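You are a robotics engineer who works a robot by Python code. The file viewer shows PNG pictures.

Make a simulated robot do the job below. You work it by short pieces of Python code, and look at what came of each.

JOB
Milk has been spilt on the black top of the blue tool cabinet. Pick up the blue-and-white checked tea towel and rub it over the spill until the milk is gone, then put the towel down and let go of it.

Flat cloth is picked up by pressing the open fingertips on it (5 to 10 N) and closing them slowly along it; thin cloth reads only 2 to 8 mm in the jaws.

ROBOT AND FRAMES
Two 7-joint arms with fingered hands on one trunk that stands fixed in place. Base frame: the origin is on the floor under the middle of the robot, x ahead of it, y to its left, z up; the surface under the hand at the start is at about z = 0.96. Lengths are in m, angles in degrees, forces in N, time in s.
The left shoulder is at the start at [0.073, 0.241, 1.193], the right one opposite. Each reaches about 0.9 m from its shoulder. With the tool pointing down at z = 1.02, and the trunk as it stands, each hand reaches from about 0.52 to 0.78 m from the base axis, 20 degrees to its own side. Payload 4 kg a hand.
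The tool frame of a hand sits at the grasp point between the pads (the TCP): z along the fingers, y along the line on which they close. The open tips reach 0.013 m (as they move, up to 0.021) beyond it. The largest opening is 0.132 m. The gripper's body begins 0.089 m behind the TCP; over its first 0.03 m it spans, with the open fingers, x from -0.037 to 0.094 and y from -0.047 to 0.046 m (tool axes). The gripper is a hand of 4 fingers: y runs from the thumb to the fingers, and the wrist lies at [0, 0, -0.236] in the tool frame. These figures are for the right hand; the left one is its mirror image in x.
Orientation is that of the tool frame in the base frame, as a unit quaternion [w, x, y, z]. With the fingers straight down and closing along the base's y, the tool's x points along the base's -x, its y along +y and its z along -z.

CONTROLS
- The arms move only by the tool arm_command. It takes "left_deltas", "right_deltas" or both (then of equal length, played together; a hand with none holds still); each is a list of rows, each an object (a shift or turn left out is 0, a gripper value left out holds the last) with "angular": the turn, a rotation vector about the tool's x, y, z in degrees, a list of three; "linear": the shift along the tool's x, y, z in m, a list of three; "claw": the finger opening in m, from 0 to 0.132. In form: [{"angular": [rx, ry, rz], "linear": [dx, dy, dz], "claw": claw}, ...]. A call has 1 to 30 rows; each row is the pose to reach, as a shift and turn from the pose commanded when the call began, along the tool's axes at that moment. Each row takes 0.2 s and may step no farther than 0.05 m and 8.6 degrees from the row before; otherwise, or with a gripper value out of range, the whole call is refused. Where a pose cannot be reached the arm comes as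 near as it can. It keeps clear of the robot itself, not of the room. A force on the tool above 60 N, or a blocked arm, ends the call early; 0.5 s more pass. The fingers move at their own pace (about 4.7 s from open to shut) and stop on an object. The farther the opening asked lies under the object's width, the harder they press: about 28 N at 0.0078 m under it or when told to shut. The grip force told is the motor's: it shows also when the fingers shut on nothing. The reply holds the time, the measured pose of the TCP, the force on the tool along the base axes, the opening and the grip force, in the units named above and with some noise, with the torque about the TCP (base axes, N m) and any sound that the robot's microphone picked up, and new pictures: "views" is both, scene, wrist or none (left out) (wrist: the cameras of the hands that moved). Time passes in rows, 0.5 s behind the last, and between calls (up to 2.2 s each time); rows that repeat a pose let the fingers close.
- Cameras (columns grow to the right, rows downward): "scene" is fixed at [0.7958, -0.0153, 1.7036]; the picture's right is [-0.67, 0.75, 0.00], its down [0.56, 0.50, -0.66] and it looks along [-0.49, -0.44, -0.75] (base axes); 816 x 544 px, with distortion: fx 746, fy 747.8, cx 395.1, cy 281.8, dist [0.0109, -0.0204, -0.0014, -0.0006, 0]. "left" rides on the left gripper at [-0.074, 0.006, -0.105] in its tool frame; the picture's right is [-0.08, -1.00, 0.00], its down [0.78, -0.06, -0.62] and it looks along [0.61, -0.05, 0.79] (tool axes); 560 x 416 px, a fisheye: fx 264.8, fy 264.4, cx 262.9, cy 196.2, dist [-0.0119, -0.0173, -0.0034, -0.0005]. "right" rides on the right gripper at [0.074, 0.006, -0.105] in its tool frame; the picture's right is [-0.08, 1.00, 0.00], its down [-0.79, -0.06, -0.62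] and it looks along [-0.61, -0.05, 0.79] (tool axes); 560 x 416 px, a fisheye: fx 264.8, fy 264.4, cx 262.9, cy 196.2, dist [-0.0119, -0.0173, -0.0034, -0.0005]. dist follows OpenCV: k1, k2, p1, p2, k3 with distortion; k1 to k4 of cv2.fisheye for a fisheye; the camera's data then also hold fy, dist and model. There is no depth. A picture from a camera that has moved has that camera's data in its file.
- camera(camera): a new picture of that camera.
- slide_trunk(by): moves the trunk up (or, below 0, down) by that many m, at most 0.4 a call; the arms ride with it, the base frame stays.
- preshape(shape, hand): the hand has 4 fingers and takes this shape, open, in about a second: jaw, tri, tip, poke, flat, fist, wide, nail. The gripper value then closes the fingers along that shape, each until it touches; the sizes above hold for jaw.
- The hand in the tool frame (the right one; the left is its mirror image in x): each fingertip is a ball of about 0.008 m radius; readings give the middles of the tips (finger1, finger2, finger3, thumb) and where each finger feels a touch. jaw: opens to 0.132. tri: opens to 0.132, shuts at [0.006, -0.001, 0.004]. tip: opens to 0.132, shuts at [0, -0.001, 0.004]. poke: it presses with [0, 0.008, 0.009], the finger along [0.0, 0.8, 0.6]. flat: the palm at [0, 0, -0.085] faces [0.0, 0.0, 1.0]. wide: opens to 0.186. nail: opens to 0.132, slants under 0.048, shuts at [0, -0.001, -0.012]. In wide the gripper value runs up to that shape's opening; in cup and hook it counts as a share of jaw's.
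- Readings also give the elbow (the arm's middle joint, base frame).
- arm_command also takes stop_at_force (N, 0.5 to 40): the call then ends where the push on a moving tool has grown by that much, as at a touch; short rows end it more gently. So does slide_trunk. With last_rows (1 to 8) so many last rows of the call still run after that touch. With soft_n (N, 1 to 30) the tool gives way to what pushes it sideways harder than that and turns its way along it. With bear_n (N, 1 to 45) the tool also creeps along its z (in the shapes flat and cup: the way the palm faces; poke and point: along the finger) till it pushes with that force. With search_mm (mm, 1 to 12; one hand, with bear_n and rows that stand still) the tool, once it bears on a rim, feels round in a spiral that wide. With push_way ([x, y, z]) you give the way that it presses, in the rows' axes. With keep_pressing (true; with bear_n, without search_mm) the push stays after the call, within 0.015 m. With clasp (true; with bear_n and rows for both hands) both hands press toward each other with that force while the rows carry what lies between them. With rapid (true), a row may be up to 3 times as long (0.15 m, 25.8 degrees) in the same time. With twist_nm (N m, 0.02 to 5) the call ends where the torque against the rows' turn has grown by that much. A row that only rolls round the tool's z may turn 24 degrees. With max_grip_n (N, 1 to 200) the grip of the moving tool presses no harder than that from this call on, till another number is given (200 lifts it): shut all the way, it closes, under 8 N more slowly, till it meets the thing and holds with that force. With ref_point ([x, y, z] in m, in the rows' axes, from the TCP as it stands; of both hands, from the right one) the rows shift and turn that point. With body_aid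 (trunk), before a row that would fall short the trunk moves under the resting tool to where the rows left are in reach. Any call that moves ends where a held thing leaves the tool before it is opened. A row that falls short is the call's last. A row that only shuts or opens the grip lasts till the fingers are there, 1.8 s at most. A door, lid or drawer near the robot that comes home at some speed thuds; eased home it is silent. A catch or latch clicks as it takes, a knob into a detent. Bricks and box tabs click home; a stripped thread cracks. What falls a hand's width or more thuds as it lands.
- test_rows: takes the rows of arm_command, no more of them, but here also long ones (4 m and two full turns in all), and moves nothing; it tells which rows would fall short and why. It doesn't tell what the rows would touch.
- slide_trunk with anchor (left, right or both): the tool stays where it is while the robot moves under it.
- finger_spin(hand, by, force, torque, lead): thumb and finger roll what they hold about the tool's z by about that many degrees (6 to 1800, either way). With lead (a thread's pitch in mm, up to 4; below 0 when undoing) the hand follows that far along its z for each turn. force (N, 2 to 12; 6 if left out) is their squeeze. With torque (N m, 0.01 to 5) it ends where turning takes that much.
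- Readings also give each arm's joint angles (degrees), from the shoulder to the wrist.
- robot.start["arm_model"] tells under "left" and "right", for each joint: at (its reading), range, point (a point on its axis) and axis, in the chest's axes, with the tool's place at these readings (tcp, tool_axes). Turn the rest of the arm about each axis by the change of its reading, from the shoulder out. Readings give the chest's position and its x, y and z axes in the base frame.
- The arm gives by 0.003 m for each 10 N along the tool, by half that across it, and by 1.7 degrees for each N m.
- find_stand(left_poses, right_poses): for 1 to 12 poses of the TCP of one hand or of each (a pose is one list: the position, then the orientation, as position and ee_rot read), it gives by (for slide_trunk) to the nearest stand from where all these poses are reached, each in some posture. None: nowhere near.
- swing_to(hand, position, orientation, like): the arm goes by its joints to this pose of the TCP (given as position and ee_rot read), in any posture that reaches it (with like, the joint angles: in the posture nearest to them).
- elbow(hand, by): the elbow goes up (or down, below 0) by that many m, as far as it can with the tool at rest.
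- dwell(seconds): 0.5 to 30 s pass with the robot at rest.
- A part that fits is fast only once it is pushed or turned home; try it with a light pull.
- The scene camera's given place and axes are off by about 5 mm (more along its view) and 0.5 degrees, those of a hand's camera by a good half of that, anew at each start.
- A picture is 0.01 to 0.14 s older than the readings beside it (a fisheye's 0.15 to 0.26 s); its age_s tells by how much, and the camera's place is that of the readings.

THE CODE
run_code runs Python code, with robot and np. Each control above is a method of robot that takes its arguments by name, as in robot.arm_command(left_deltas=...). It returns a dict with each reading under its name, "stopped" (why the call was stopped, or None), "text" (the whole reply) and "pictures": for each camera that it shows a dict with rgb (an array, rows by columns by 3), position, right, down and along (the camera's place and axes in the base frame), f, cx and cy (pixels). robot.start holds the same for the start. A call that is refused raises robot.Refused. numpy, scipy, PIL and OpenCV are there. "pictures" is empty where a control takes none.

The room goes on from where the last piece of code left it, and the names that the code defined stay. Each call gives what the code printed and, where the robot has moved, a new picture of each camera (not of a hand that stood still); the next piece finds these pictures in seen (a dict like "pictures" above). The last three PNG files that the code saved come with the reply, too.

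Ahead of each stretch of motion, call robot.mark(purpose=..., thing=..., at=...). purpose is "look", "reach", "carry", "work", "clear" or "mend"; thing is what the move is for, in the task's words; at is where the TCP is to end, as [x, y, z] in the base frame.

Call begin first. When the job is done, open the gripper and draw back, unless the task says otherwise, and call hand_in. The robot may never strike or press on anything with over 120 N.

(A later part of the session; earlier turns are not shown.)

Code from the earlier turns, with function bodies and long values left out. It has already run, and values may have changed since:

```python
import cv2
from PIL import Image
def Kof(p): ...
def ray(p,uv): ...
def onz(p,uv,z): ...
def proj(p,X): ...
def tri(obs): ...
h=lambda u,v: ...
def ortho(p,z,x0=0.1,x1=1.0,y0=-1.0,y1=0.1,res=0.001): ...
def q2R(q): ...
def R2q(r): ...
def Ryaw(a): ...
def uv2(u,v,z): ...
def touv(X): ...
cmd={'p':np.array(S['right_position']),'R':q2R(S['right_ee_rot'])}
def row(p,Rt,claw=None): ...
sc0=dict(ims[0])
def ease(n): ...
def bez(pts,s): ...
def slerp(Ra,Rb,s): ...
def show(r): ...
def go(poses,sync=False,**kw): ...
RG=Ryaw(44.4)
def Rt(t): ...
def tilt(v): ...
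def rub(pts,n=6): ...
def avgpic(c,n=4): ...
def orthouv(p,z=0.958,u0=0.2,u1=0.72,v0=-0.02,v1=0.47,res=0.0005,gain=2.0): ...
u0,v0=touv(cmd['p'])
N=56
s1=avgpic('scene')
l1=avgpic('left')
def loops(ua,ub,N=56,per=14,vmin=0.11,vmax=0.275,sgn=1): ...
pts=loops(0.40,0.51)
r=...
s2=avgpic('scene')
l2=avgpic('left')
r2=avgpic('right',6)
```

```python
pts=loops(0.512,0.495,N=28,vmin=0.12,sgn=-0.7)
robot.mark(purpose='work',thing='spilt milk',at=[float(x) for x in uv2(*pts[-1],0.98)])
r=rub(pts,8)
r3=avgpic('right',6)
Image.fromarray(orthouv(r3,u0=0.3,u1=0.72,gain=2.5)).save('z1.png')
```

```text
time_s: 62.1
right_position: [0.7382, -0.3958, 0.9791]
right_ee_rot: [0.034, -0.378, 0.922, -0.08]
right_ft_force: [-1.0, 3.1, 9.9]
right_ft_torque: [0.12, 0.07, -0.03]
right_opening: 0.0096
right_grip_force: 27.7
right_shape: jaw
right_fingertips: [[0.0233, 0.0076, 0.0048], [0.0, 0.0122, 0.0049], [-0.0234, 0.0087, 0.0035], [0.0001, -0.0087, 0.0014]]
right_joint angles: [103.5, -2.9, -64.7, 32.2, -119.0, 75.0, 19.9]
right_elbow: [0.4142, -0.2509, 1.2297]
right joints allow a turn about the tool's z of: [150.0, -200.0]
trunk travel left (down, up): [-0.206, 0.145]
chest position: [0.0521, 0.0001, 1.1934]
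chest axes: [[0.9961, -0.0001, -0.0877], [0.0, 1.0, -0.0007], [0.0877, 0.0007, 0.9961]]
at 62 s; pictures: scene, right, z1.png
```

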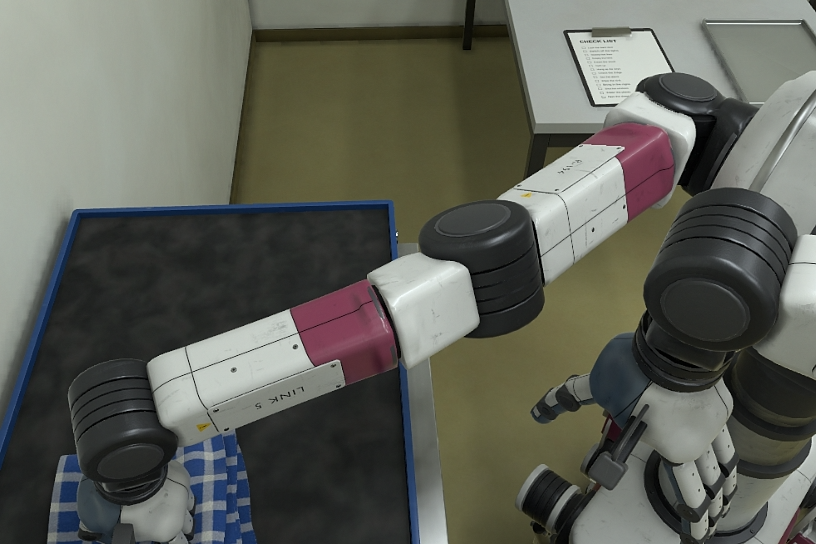

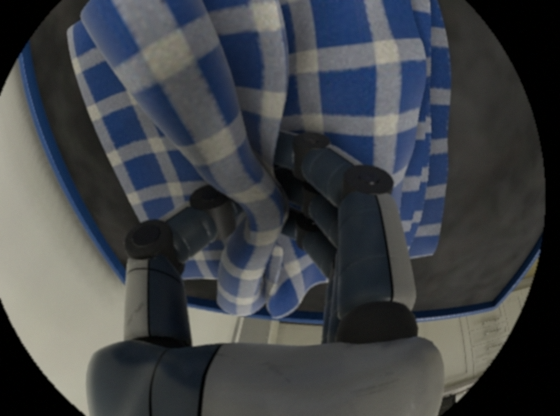

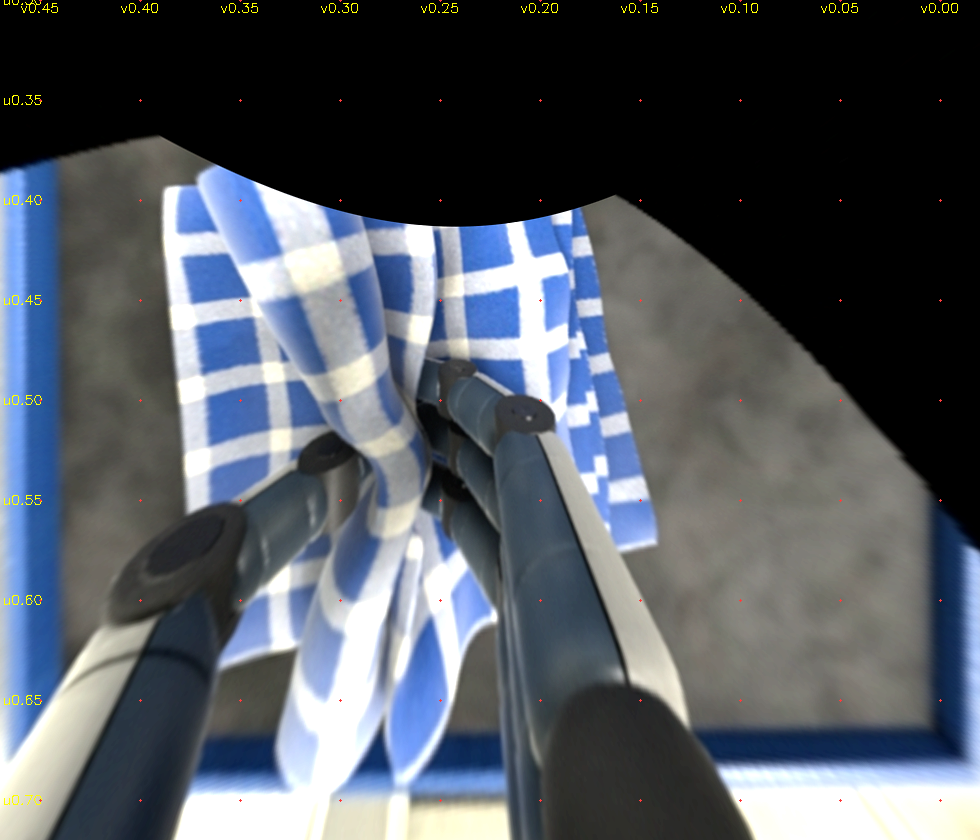

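```python
pts=loops(0.49,0.43,N=30,per=12,vmin=0.115,vmax=0.28,sgn=-0.7)
robot.mark(purpose='work',thing='spilt milk',at=[float(x) for x in uv2(*pts[-1],0.98)])
r=rub(pts,8)
r3=avgpic('right',6);s3=avgpic('scene')
Image.fromarray(orthouv(r3,u0=0.3,u1=0.72,gain=2.5)).save('z1.png');Image.fromarray(orthouv(s3,u1=0.55,gain=2.5)).save('z2.png')
```

```text
time_s: 68.8
right_position: [0.5932, -0.3416, 0.9869]
right_ee_rot: [-0.033, -0.374, 0.923, 0.077]
right_ft_force: [-0.1, -1.5, 0.6]
right_ft_torque: [0.0, -0.05, 0.0]
right_opening: 0.0095
right_grip_force: 27.7
right_shape: jaw
right_fingertips: [[0.0233, 0.0076, 0.0048], [0.0001, 0.0132, 0.0059], [-0.0234, 0.0103, 0.0045], [0.0001, -0.0087, 0.0014]]
right_joint angles: [116.3, -17.4, -57.8, 74.2, -118.1, 82.4, -0.9]
right_elbow: [0.3906, -0.1639, 1.2987]
right joints allow a turn about the tool's z of: [0.0, -190.0]
trunk travel left (down, up): [-0.206, 0.145]
chest position: [0.0526, -0.0007, 1.1944]
chest axes: [[0.9963, 0.0, -0.0864], [0.0, 1.0, 0.0002], [0.0864, -0.0002, 0.9963]]
at 69 s; pictures: scene, right, z1.png, z2.png
```

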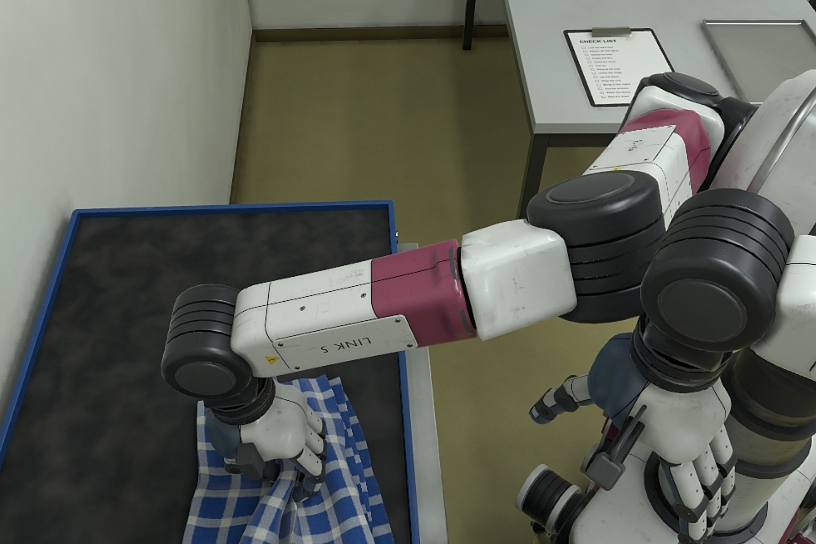

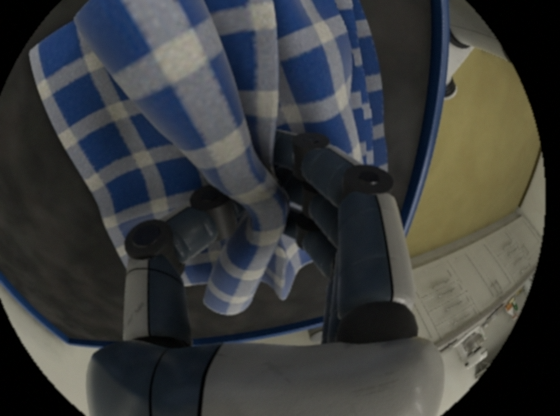

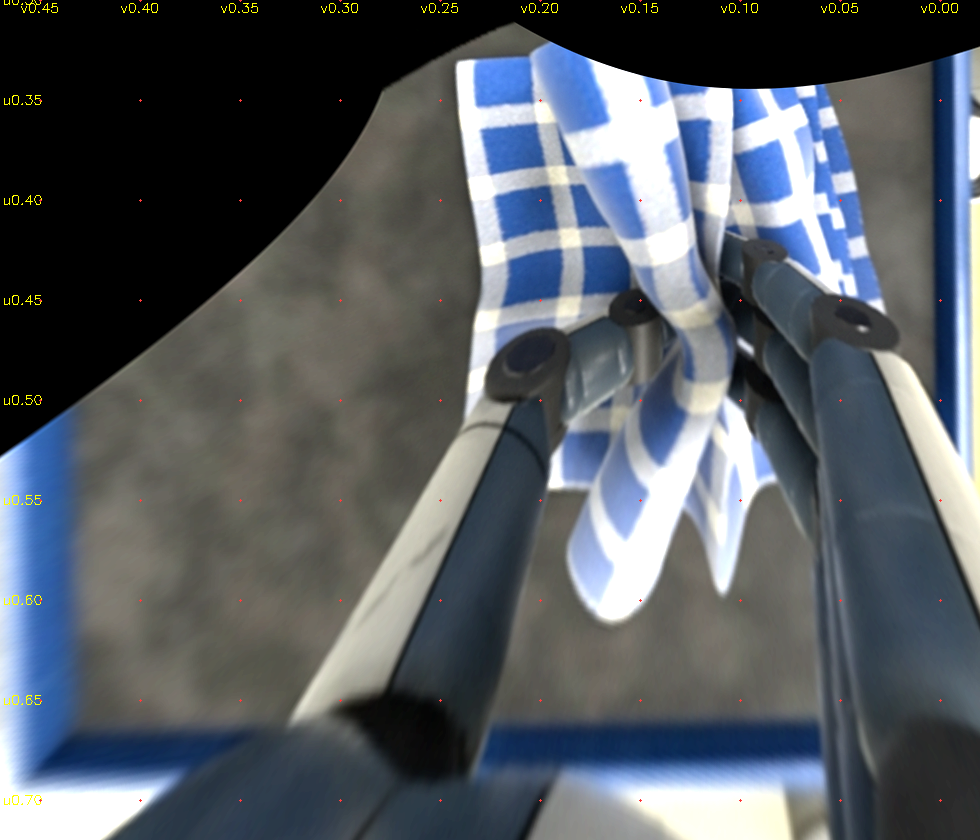

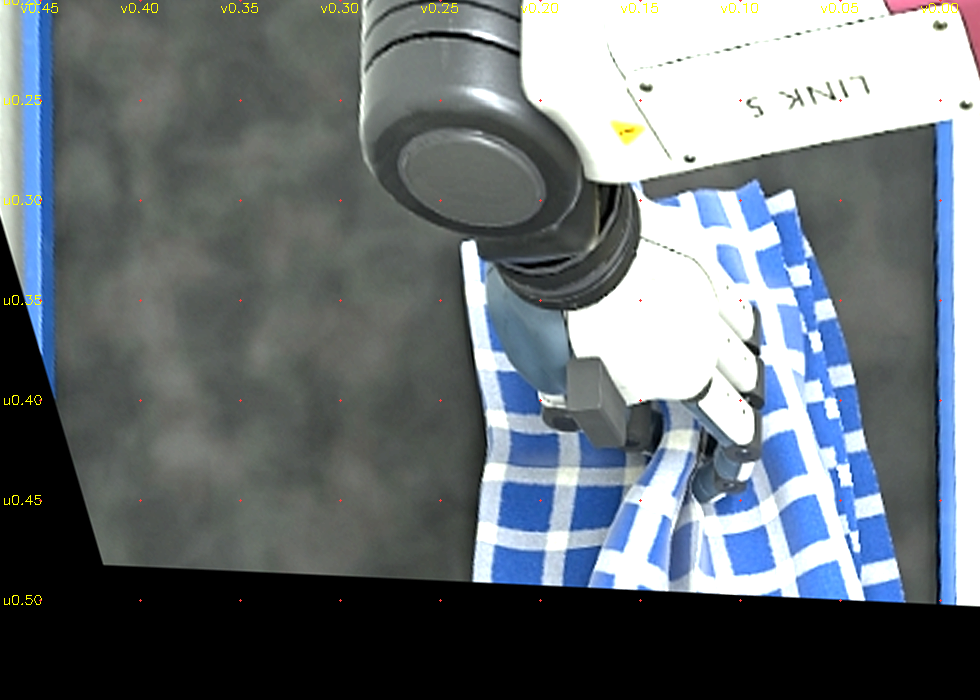

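```python
print('left',r['left_position'],r['left_ft_force'],r['left_joint angles'])
p0=cmd['p'].copy();t0=tilt(0.115)
top=uv2(0.27,0.20,1.15)
dest=uv2(0.165,0.265,0.995)
robot.mark(purpose='carry',thing='blue-and-white checked tea towel',at=[float(x) for x in dest])
path=[(bez([p0,uv2(0.425,0.135,1.07),uv2(0.39,0.18,1.16),top],sg),Rt(bez([[t0],[t0],[-7],[-5]],sg)[0])) for sg in ease(13)]
tt=robot.test_rows(right_deltas=[row(*p) for p in path])['text'];print(tt)
if tt.startswith('every row'):
    r=go(path)
    r4=avgpic('right',4);s4=avgpic('scene',6)
    Image.fromarray(orthouv(r4,u0=0.3,u1=0.72,gain=2.5)).save('z1.png')
    Image.fromarray(np.vstack([orthouv(s4,u0=0.28,u1=0.52,gain=3),orthouv(sc0,u0=0.28,u1=0.52,gain=3)])).save('z2.png')
```

```text
left [0.4556, -0.0703, 1.159] [-0.4, 0.5, 0.6] [127.0, 4.1, 84.7, 83.8, 122.0, 91.0, -11.6]
every row is in reach
right fingertips at the last pose, as now bent (base frame): [[0.51, -0.518, 1.147], [0.523, -0.498, 1.146], [0.541, -0.485, 1.148], [0.538, -0.514, 1.149]]
time_s: 72.5
right_position: [0.5316, -0.5078, 1.1501]
right_ee_rot: [-0.02, -0.378, 0.925, 0.04]
right_ft_force: [0.2, 0.6, -1.4]
right_ft_torque: [0.03, 0.0, -0.03]
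right_opening: 0.0094
right_grip_force: 27.9
right_shape: jaw
right_fingertips: [[0.0233, 0.0076, 0.0048], [0.0001, 0.0132, 0.0059], [-0.0234, 0.0103, 0.0045], [0.0001, -0.0087, 0.0014]]
right_joint angles: [129.9, -0.7, -68.4, 66.7, -131.4, 92.4, -12.7]
right_elbow: [0.3598, -0.266, 1.3809]
right joints allow a turn about the tool's z of: [190.0, -170.0]
trunk travel left (down, up): [-0.206, 0.145]
chest position: [0.0525, -0.0006, 1.1945]
chest axes: [[0.9963, 0.0, -0.0862], [0.0, 1.0, 0.0001], [0.0862, -0.0001, 0.9963]]
at 73 s; pictures: scene, right, z1.png, z2.png
```

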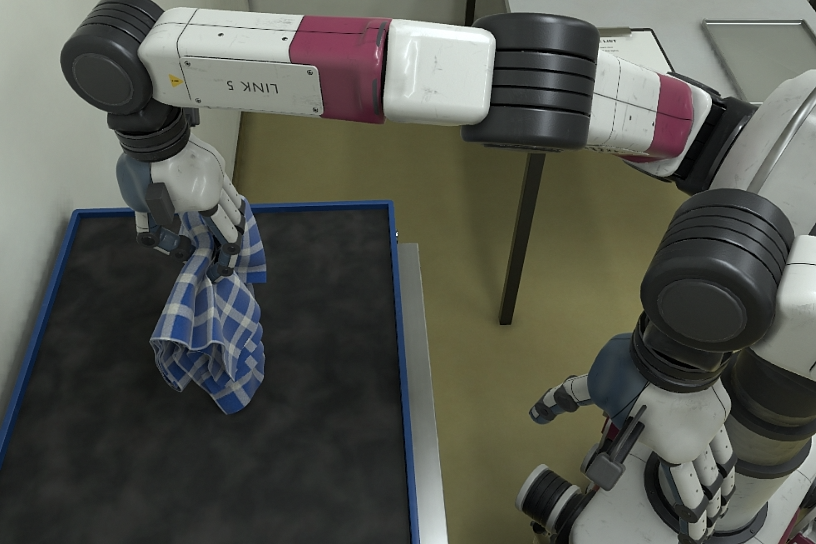

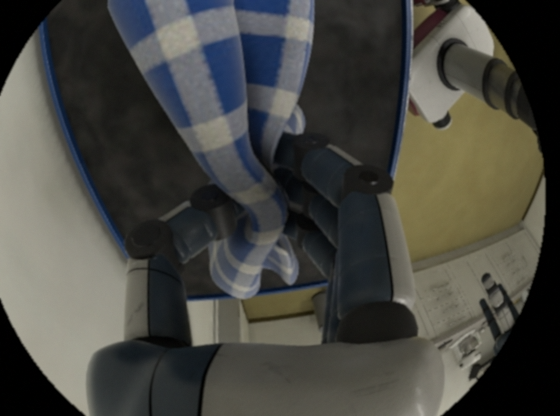

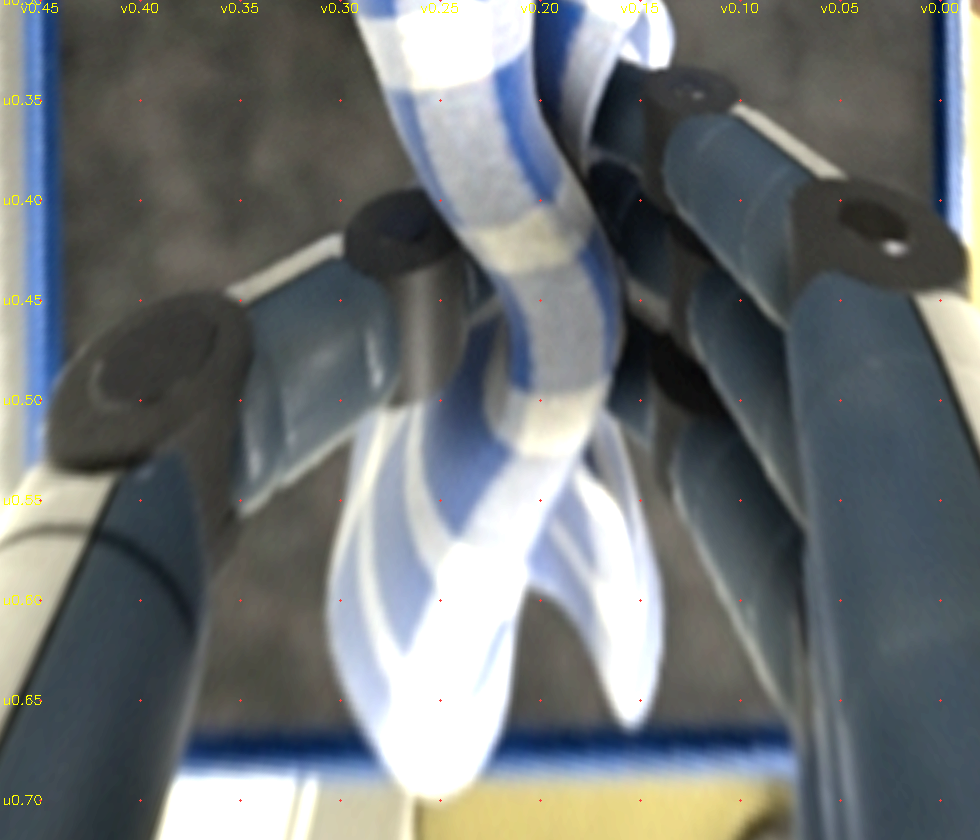

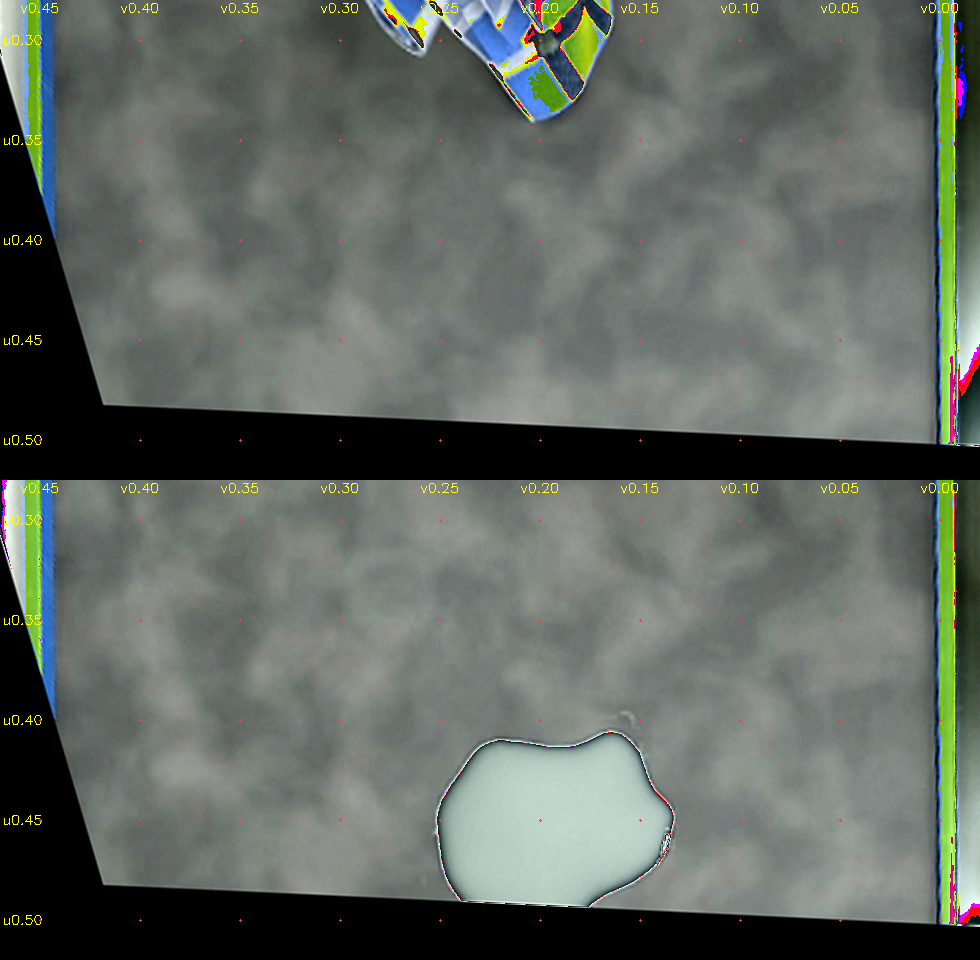

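```python
p0=cmd['p'].copy()
path=[(bez([p0,uv2(0.18,0.19,1.15),uv2(0.16,0.205,1.07),dest],sg),Rt(-5*(1-sg))) for sg in ease(14)]
r=go(path)
if not r['stopped']:
    back=uv2(0.16,0.19,1.19)
    robot.mark(purpose='clear',thing='blue-and-white checked tea towel',at=[float(x) for x in back])
    p0=cmd['p'].copy()
    path=[(p0,RG,0.06)]+[(bez([p0,p0+[0,0,0.12],back],sg),RG,min(0.132,0.06+0.006*(k+1))) for k,sg in enumerate(ease(13))]
    r=go(path)
    r5=avgpic('right',8);s5=avgpic('scene',6)
    Image.fromarray(orthouv(r5,u0=0.2,u1=0.72,gain=2.5)).save('z1.png')
    Image.fromarray(orthouv(s5,u0=-0.03,u1=0.52,gain=2.0)).save('z2.png')
```

```text
time_s: 76.8
right_position: [0.5029, -0.6285, 0.9962]
right_ee_rot: [-0.003, -0.377, 0.926, -0.001]
right_ft_force: [-0.6, -0.1, 1.2]
right_ft_torque: [0.01, 0.02, 0.01]
right_opening: 0.0095
right_grip_force: 27.7
right_shape: jaw
right_fingertips: [[0.0233, 0.0076, 0.0048], [0.0001, 0.0132, 0.0059], [-0.0231, 0.0093, 0.0043], [0.0001, -0.0087, 0.0014]]
right_joint angles: [118.3, 13.1, -64.3, 68.2, -124.6, 72.3, -24.9]
right_elbow: [0.3778, -0.3443, 1.3154]
right joints allow a turn about the tool's z of: [200.0, -160.0]
trunk travel left (down, up): [-0.206, 0.145]
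chest position: [0.0522, -0.0003, 1.1946]
chest axes: [[0.9963, 0.0, -0.0859], [0.0, 1.0, -0.0002], [0.0859, 0.0002, 0.9963]]
time_s: 80.5
right_position: [0.4473, -0.5756, 1.1901]
right_ee_rot: [-0.002, -0.377, 0.926, -0.002]
right_ft_force: [-0.4, -0.5, -0.5]
right_ft_torque: [0.01, -0.02, 0.03]
right_opening: 0.1319
right_grip_force: 0.0
right_shape: jaw
right_fingertips: [[0.023, 0.0746, 0.0065], [-0.0006, 0.0738, 0.0056], [-0.0228, 0.0741, 0.005], [0.0003, -0.0764, 0.0041]]
right_joint angles: [137.7, 1.5, -75.6, 77.3, -135.2, 87.1, -26.5]
right_elbow: [0.3268, -0.2769, 1.417]
right joints allow a turn about the tool's z of: [210.0, -160.0]
trunk travel left (down, up): [-0.206, 0.145]
chest position: [0.0525, -0.0004, 1.1943]
chest axes: [[0.9962, 0.0, -0.0866], [0.0, 1.0, -0.0001], [0.0866, 0.0001, 0.9962]]
at 81 s; pictures: scene, right, z1.png, z2.png
```

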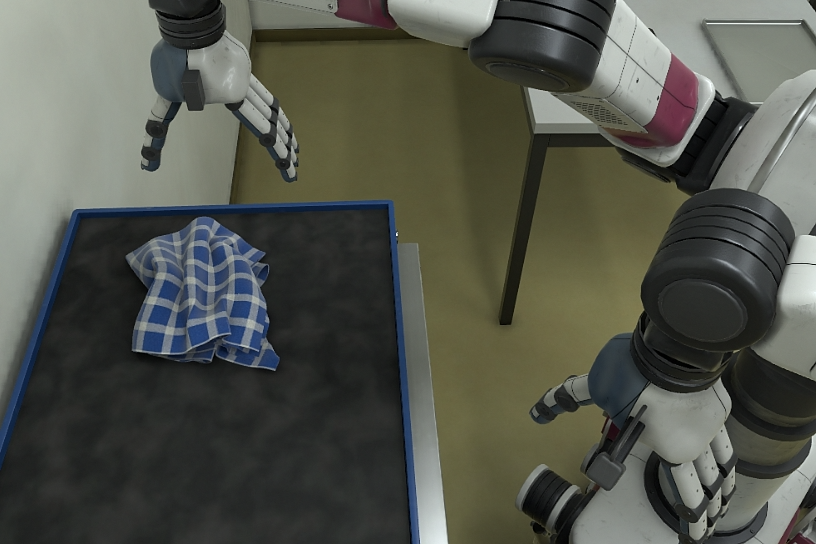

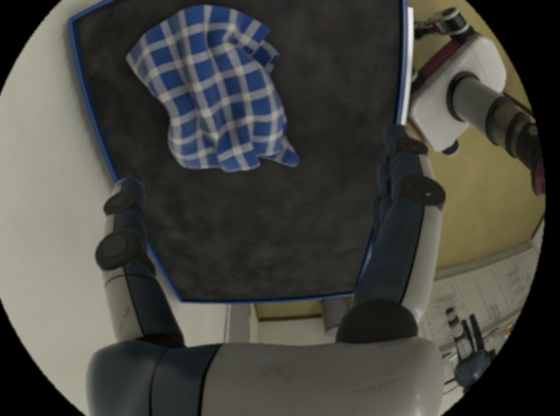

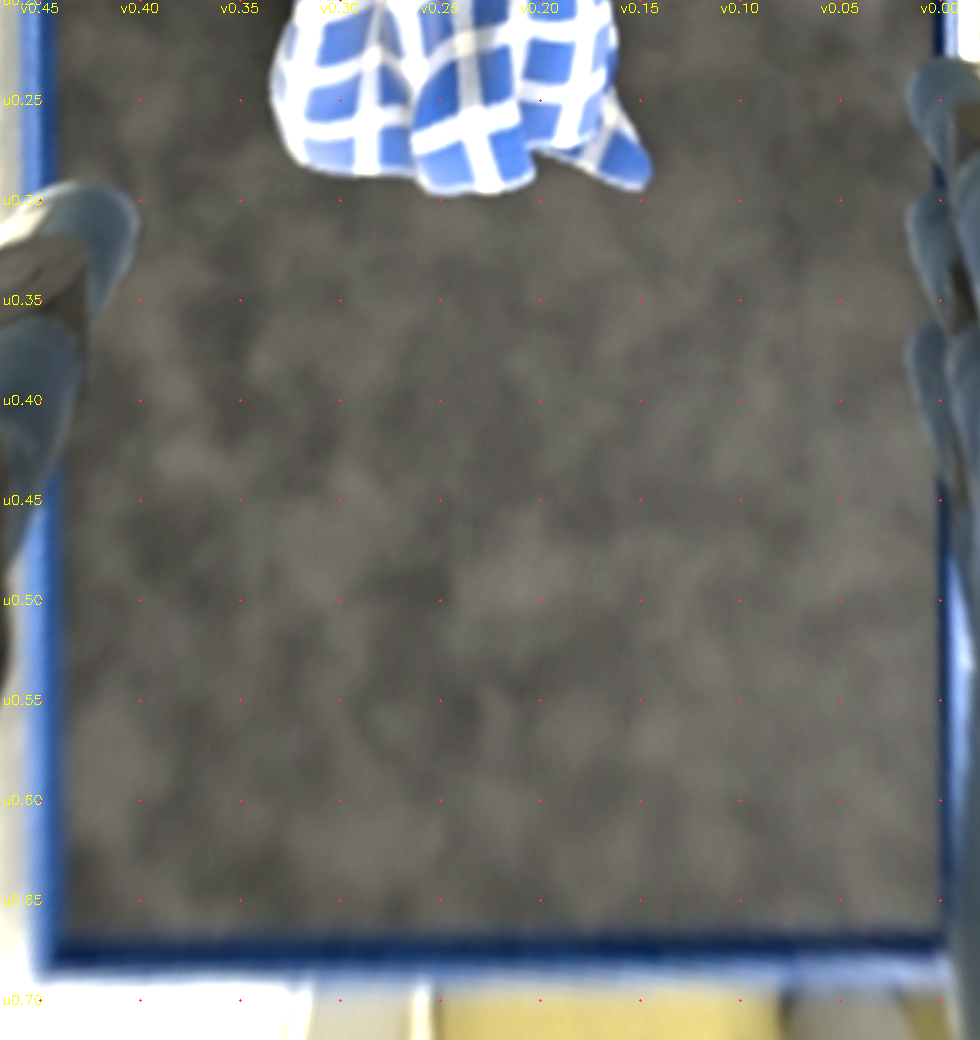

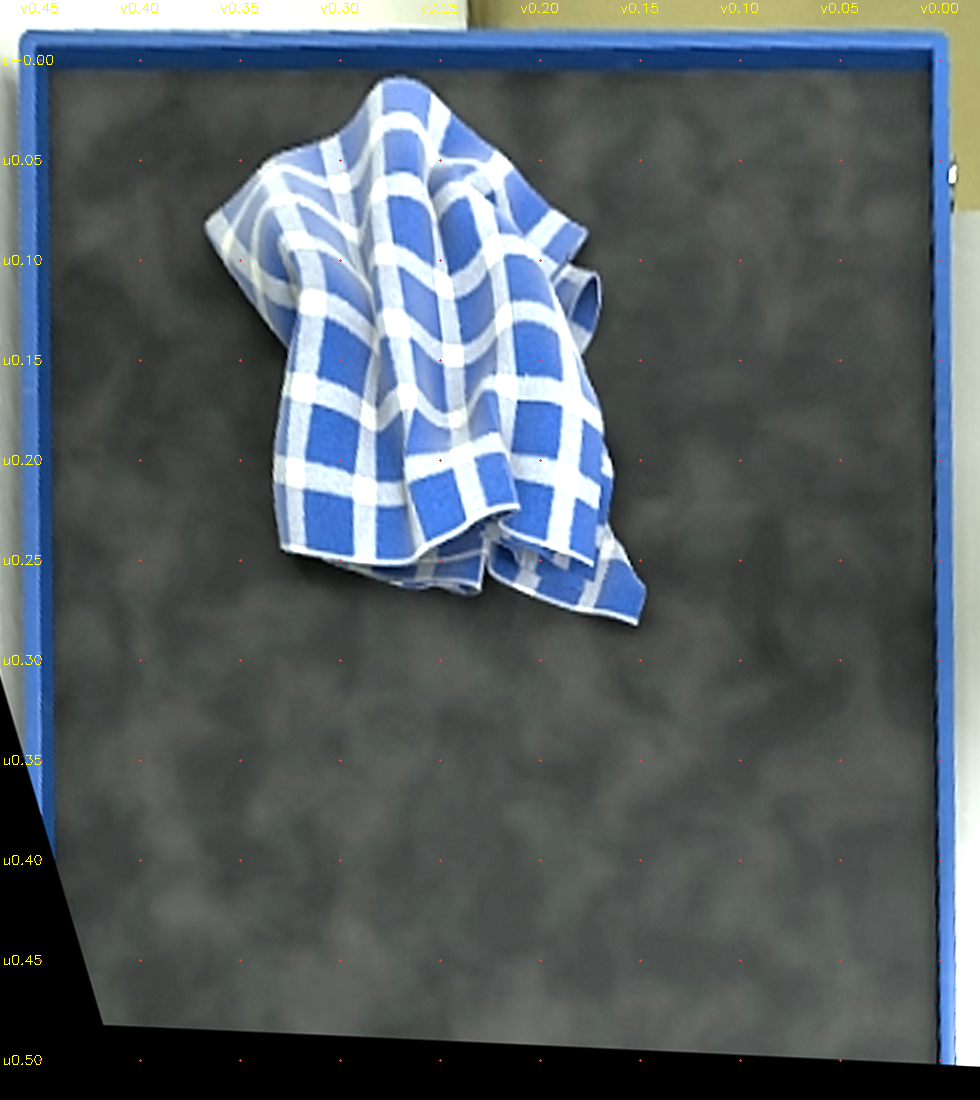

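```python
def hp(p):
    g=p['rgb'].astype(np.float32).mean(2)[420:544,120:360]
    d=cv2.GaussianBlur(g,(0,0),0.7)-cv2.GaussianBlur(g,(0,0),3)
    return cv2.resize(np.clip(128+d*35,0,255).astype(np.uint8),None,fx=4,fy=4,interpolation=cv2.INTER_CUBIC)
Image.fromarray(np.vstack([hp(s1),hp(s5)])).save('z1.png')
```

```text
at 81 s; pictures: z1.png
```

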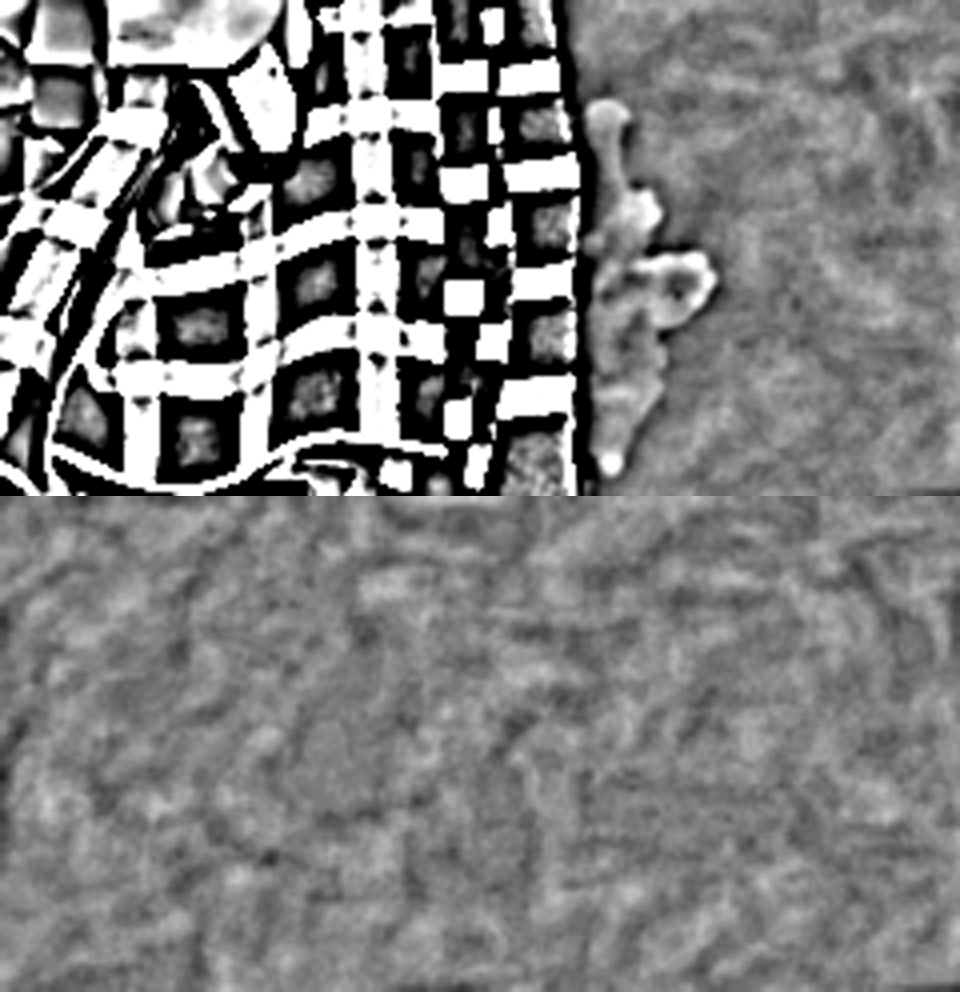

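Request:
hand_in()

```text
Handed in.
```

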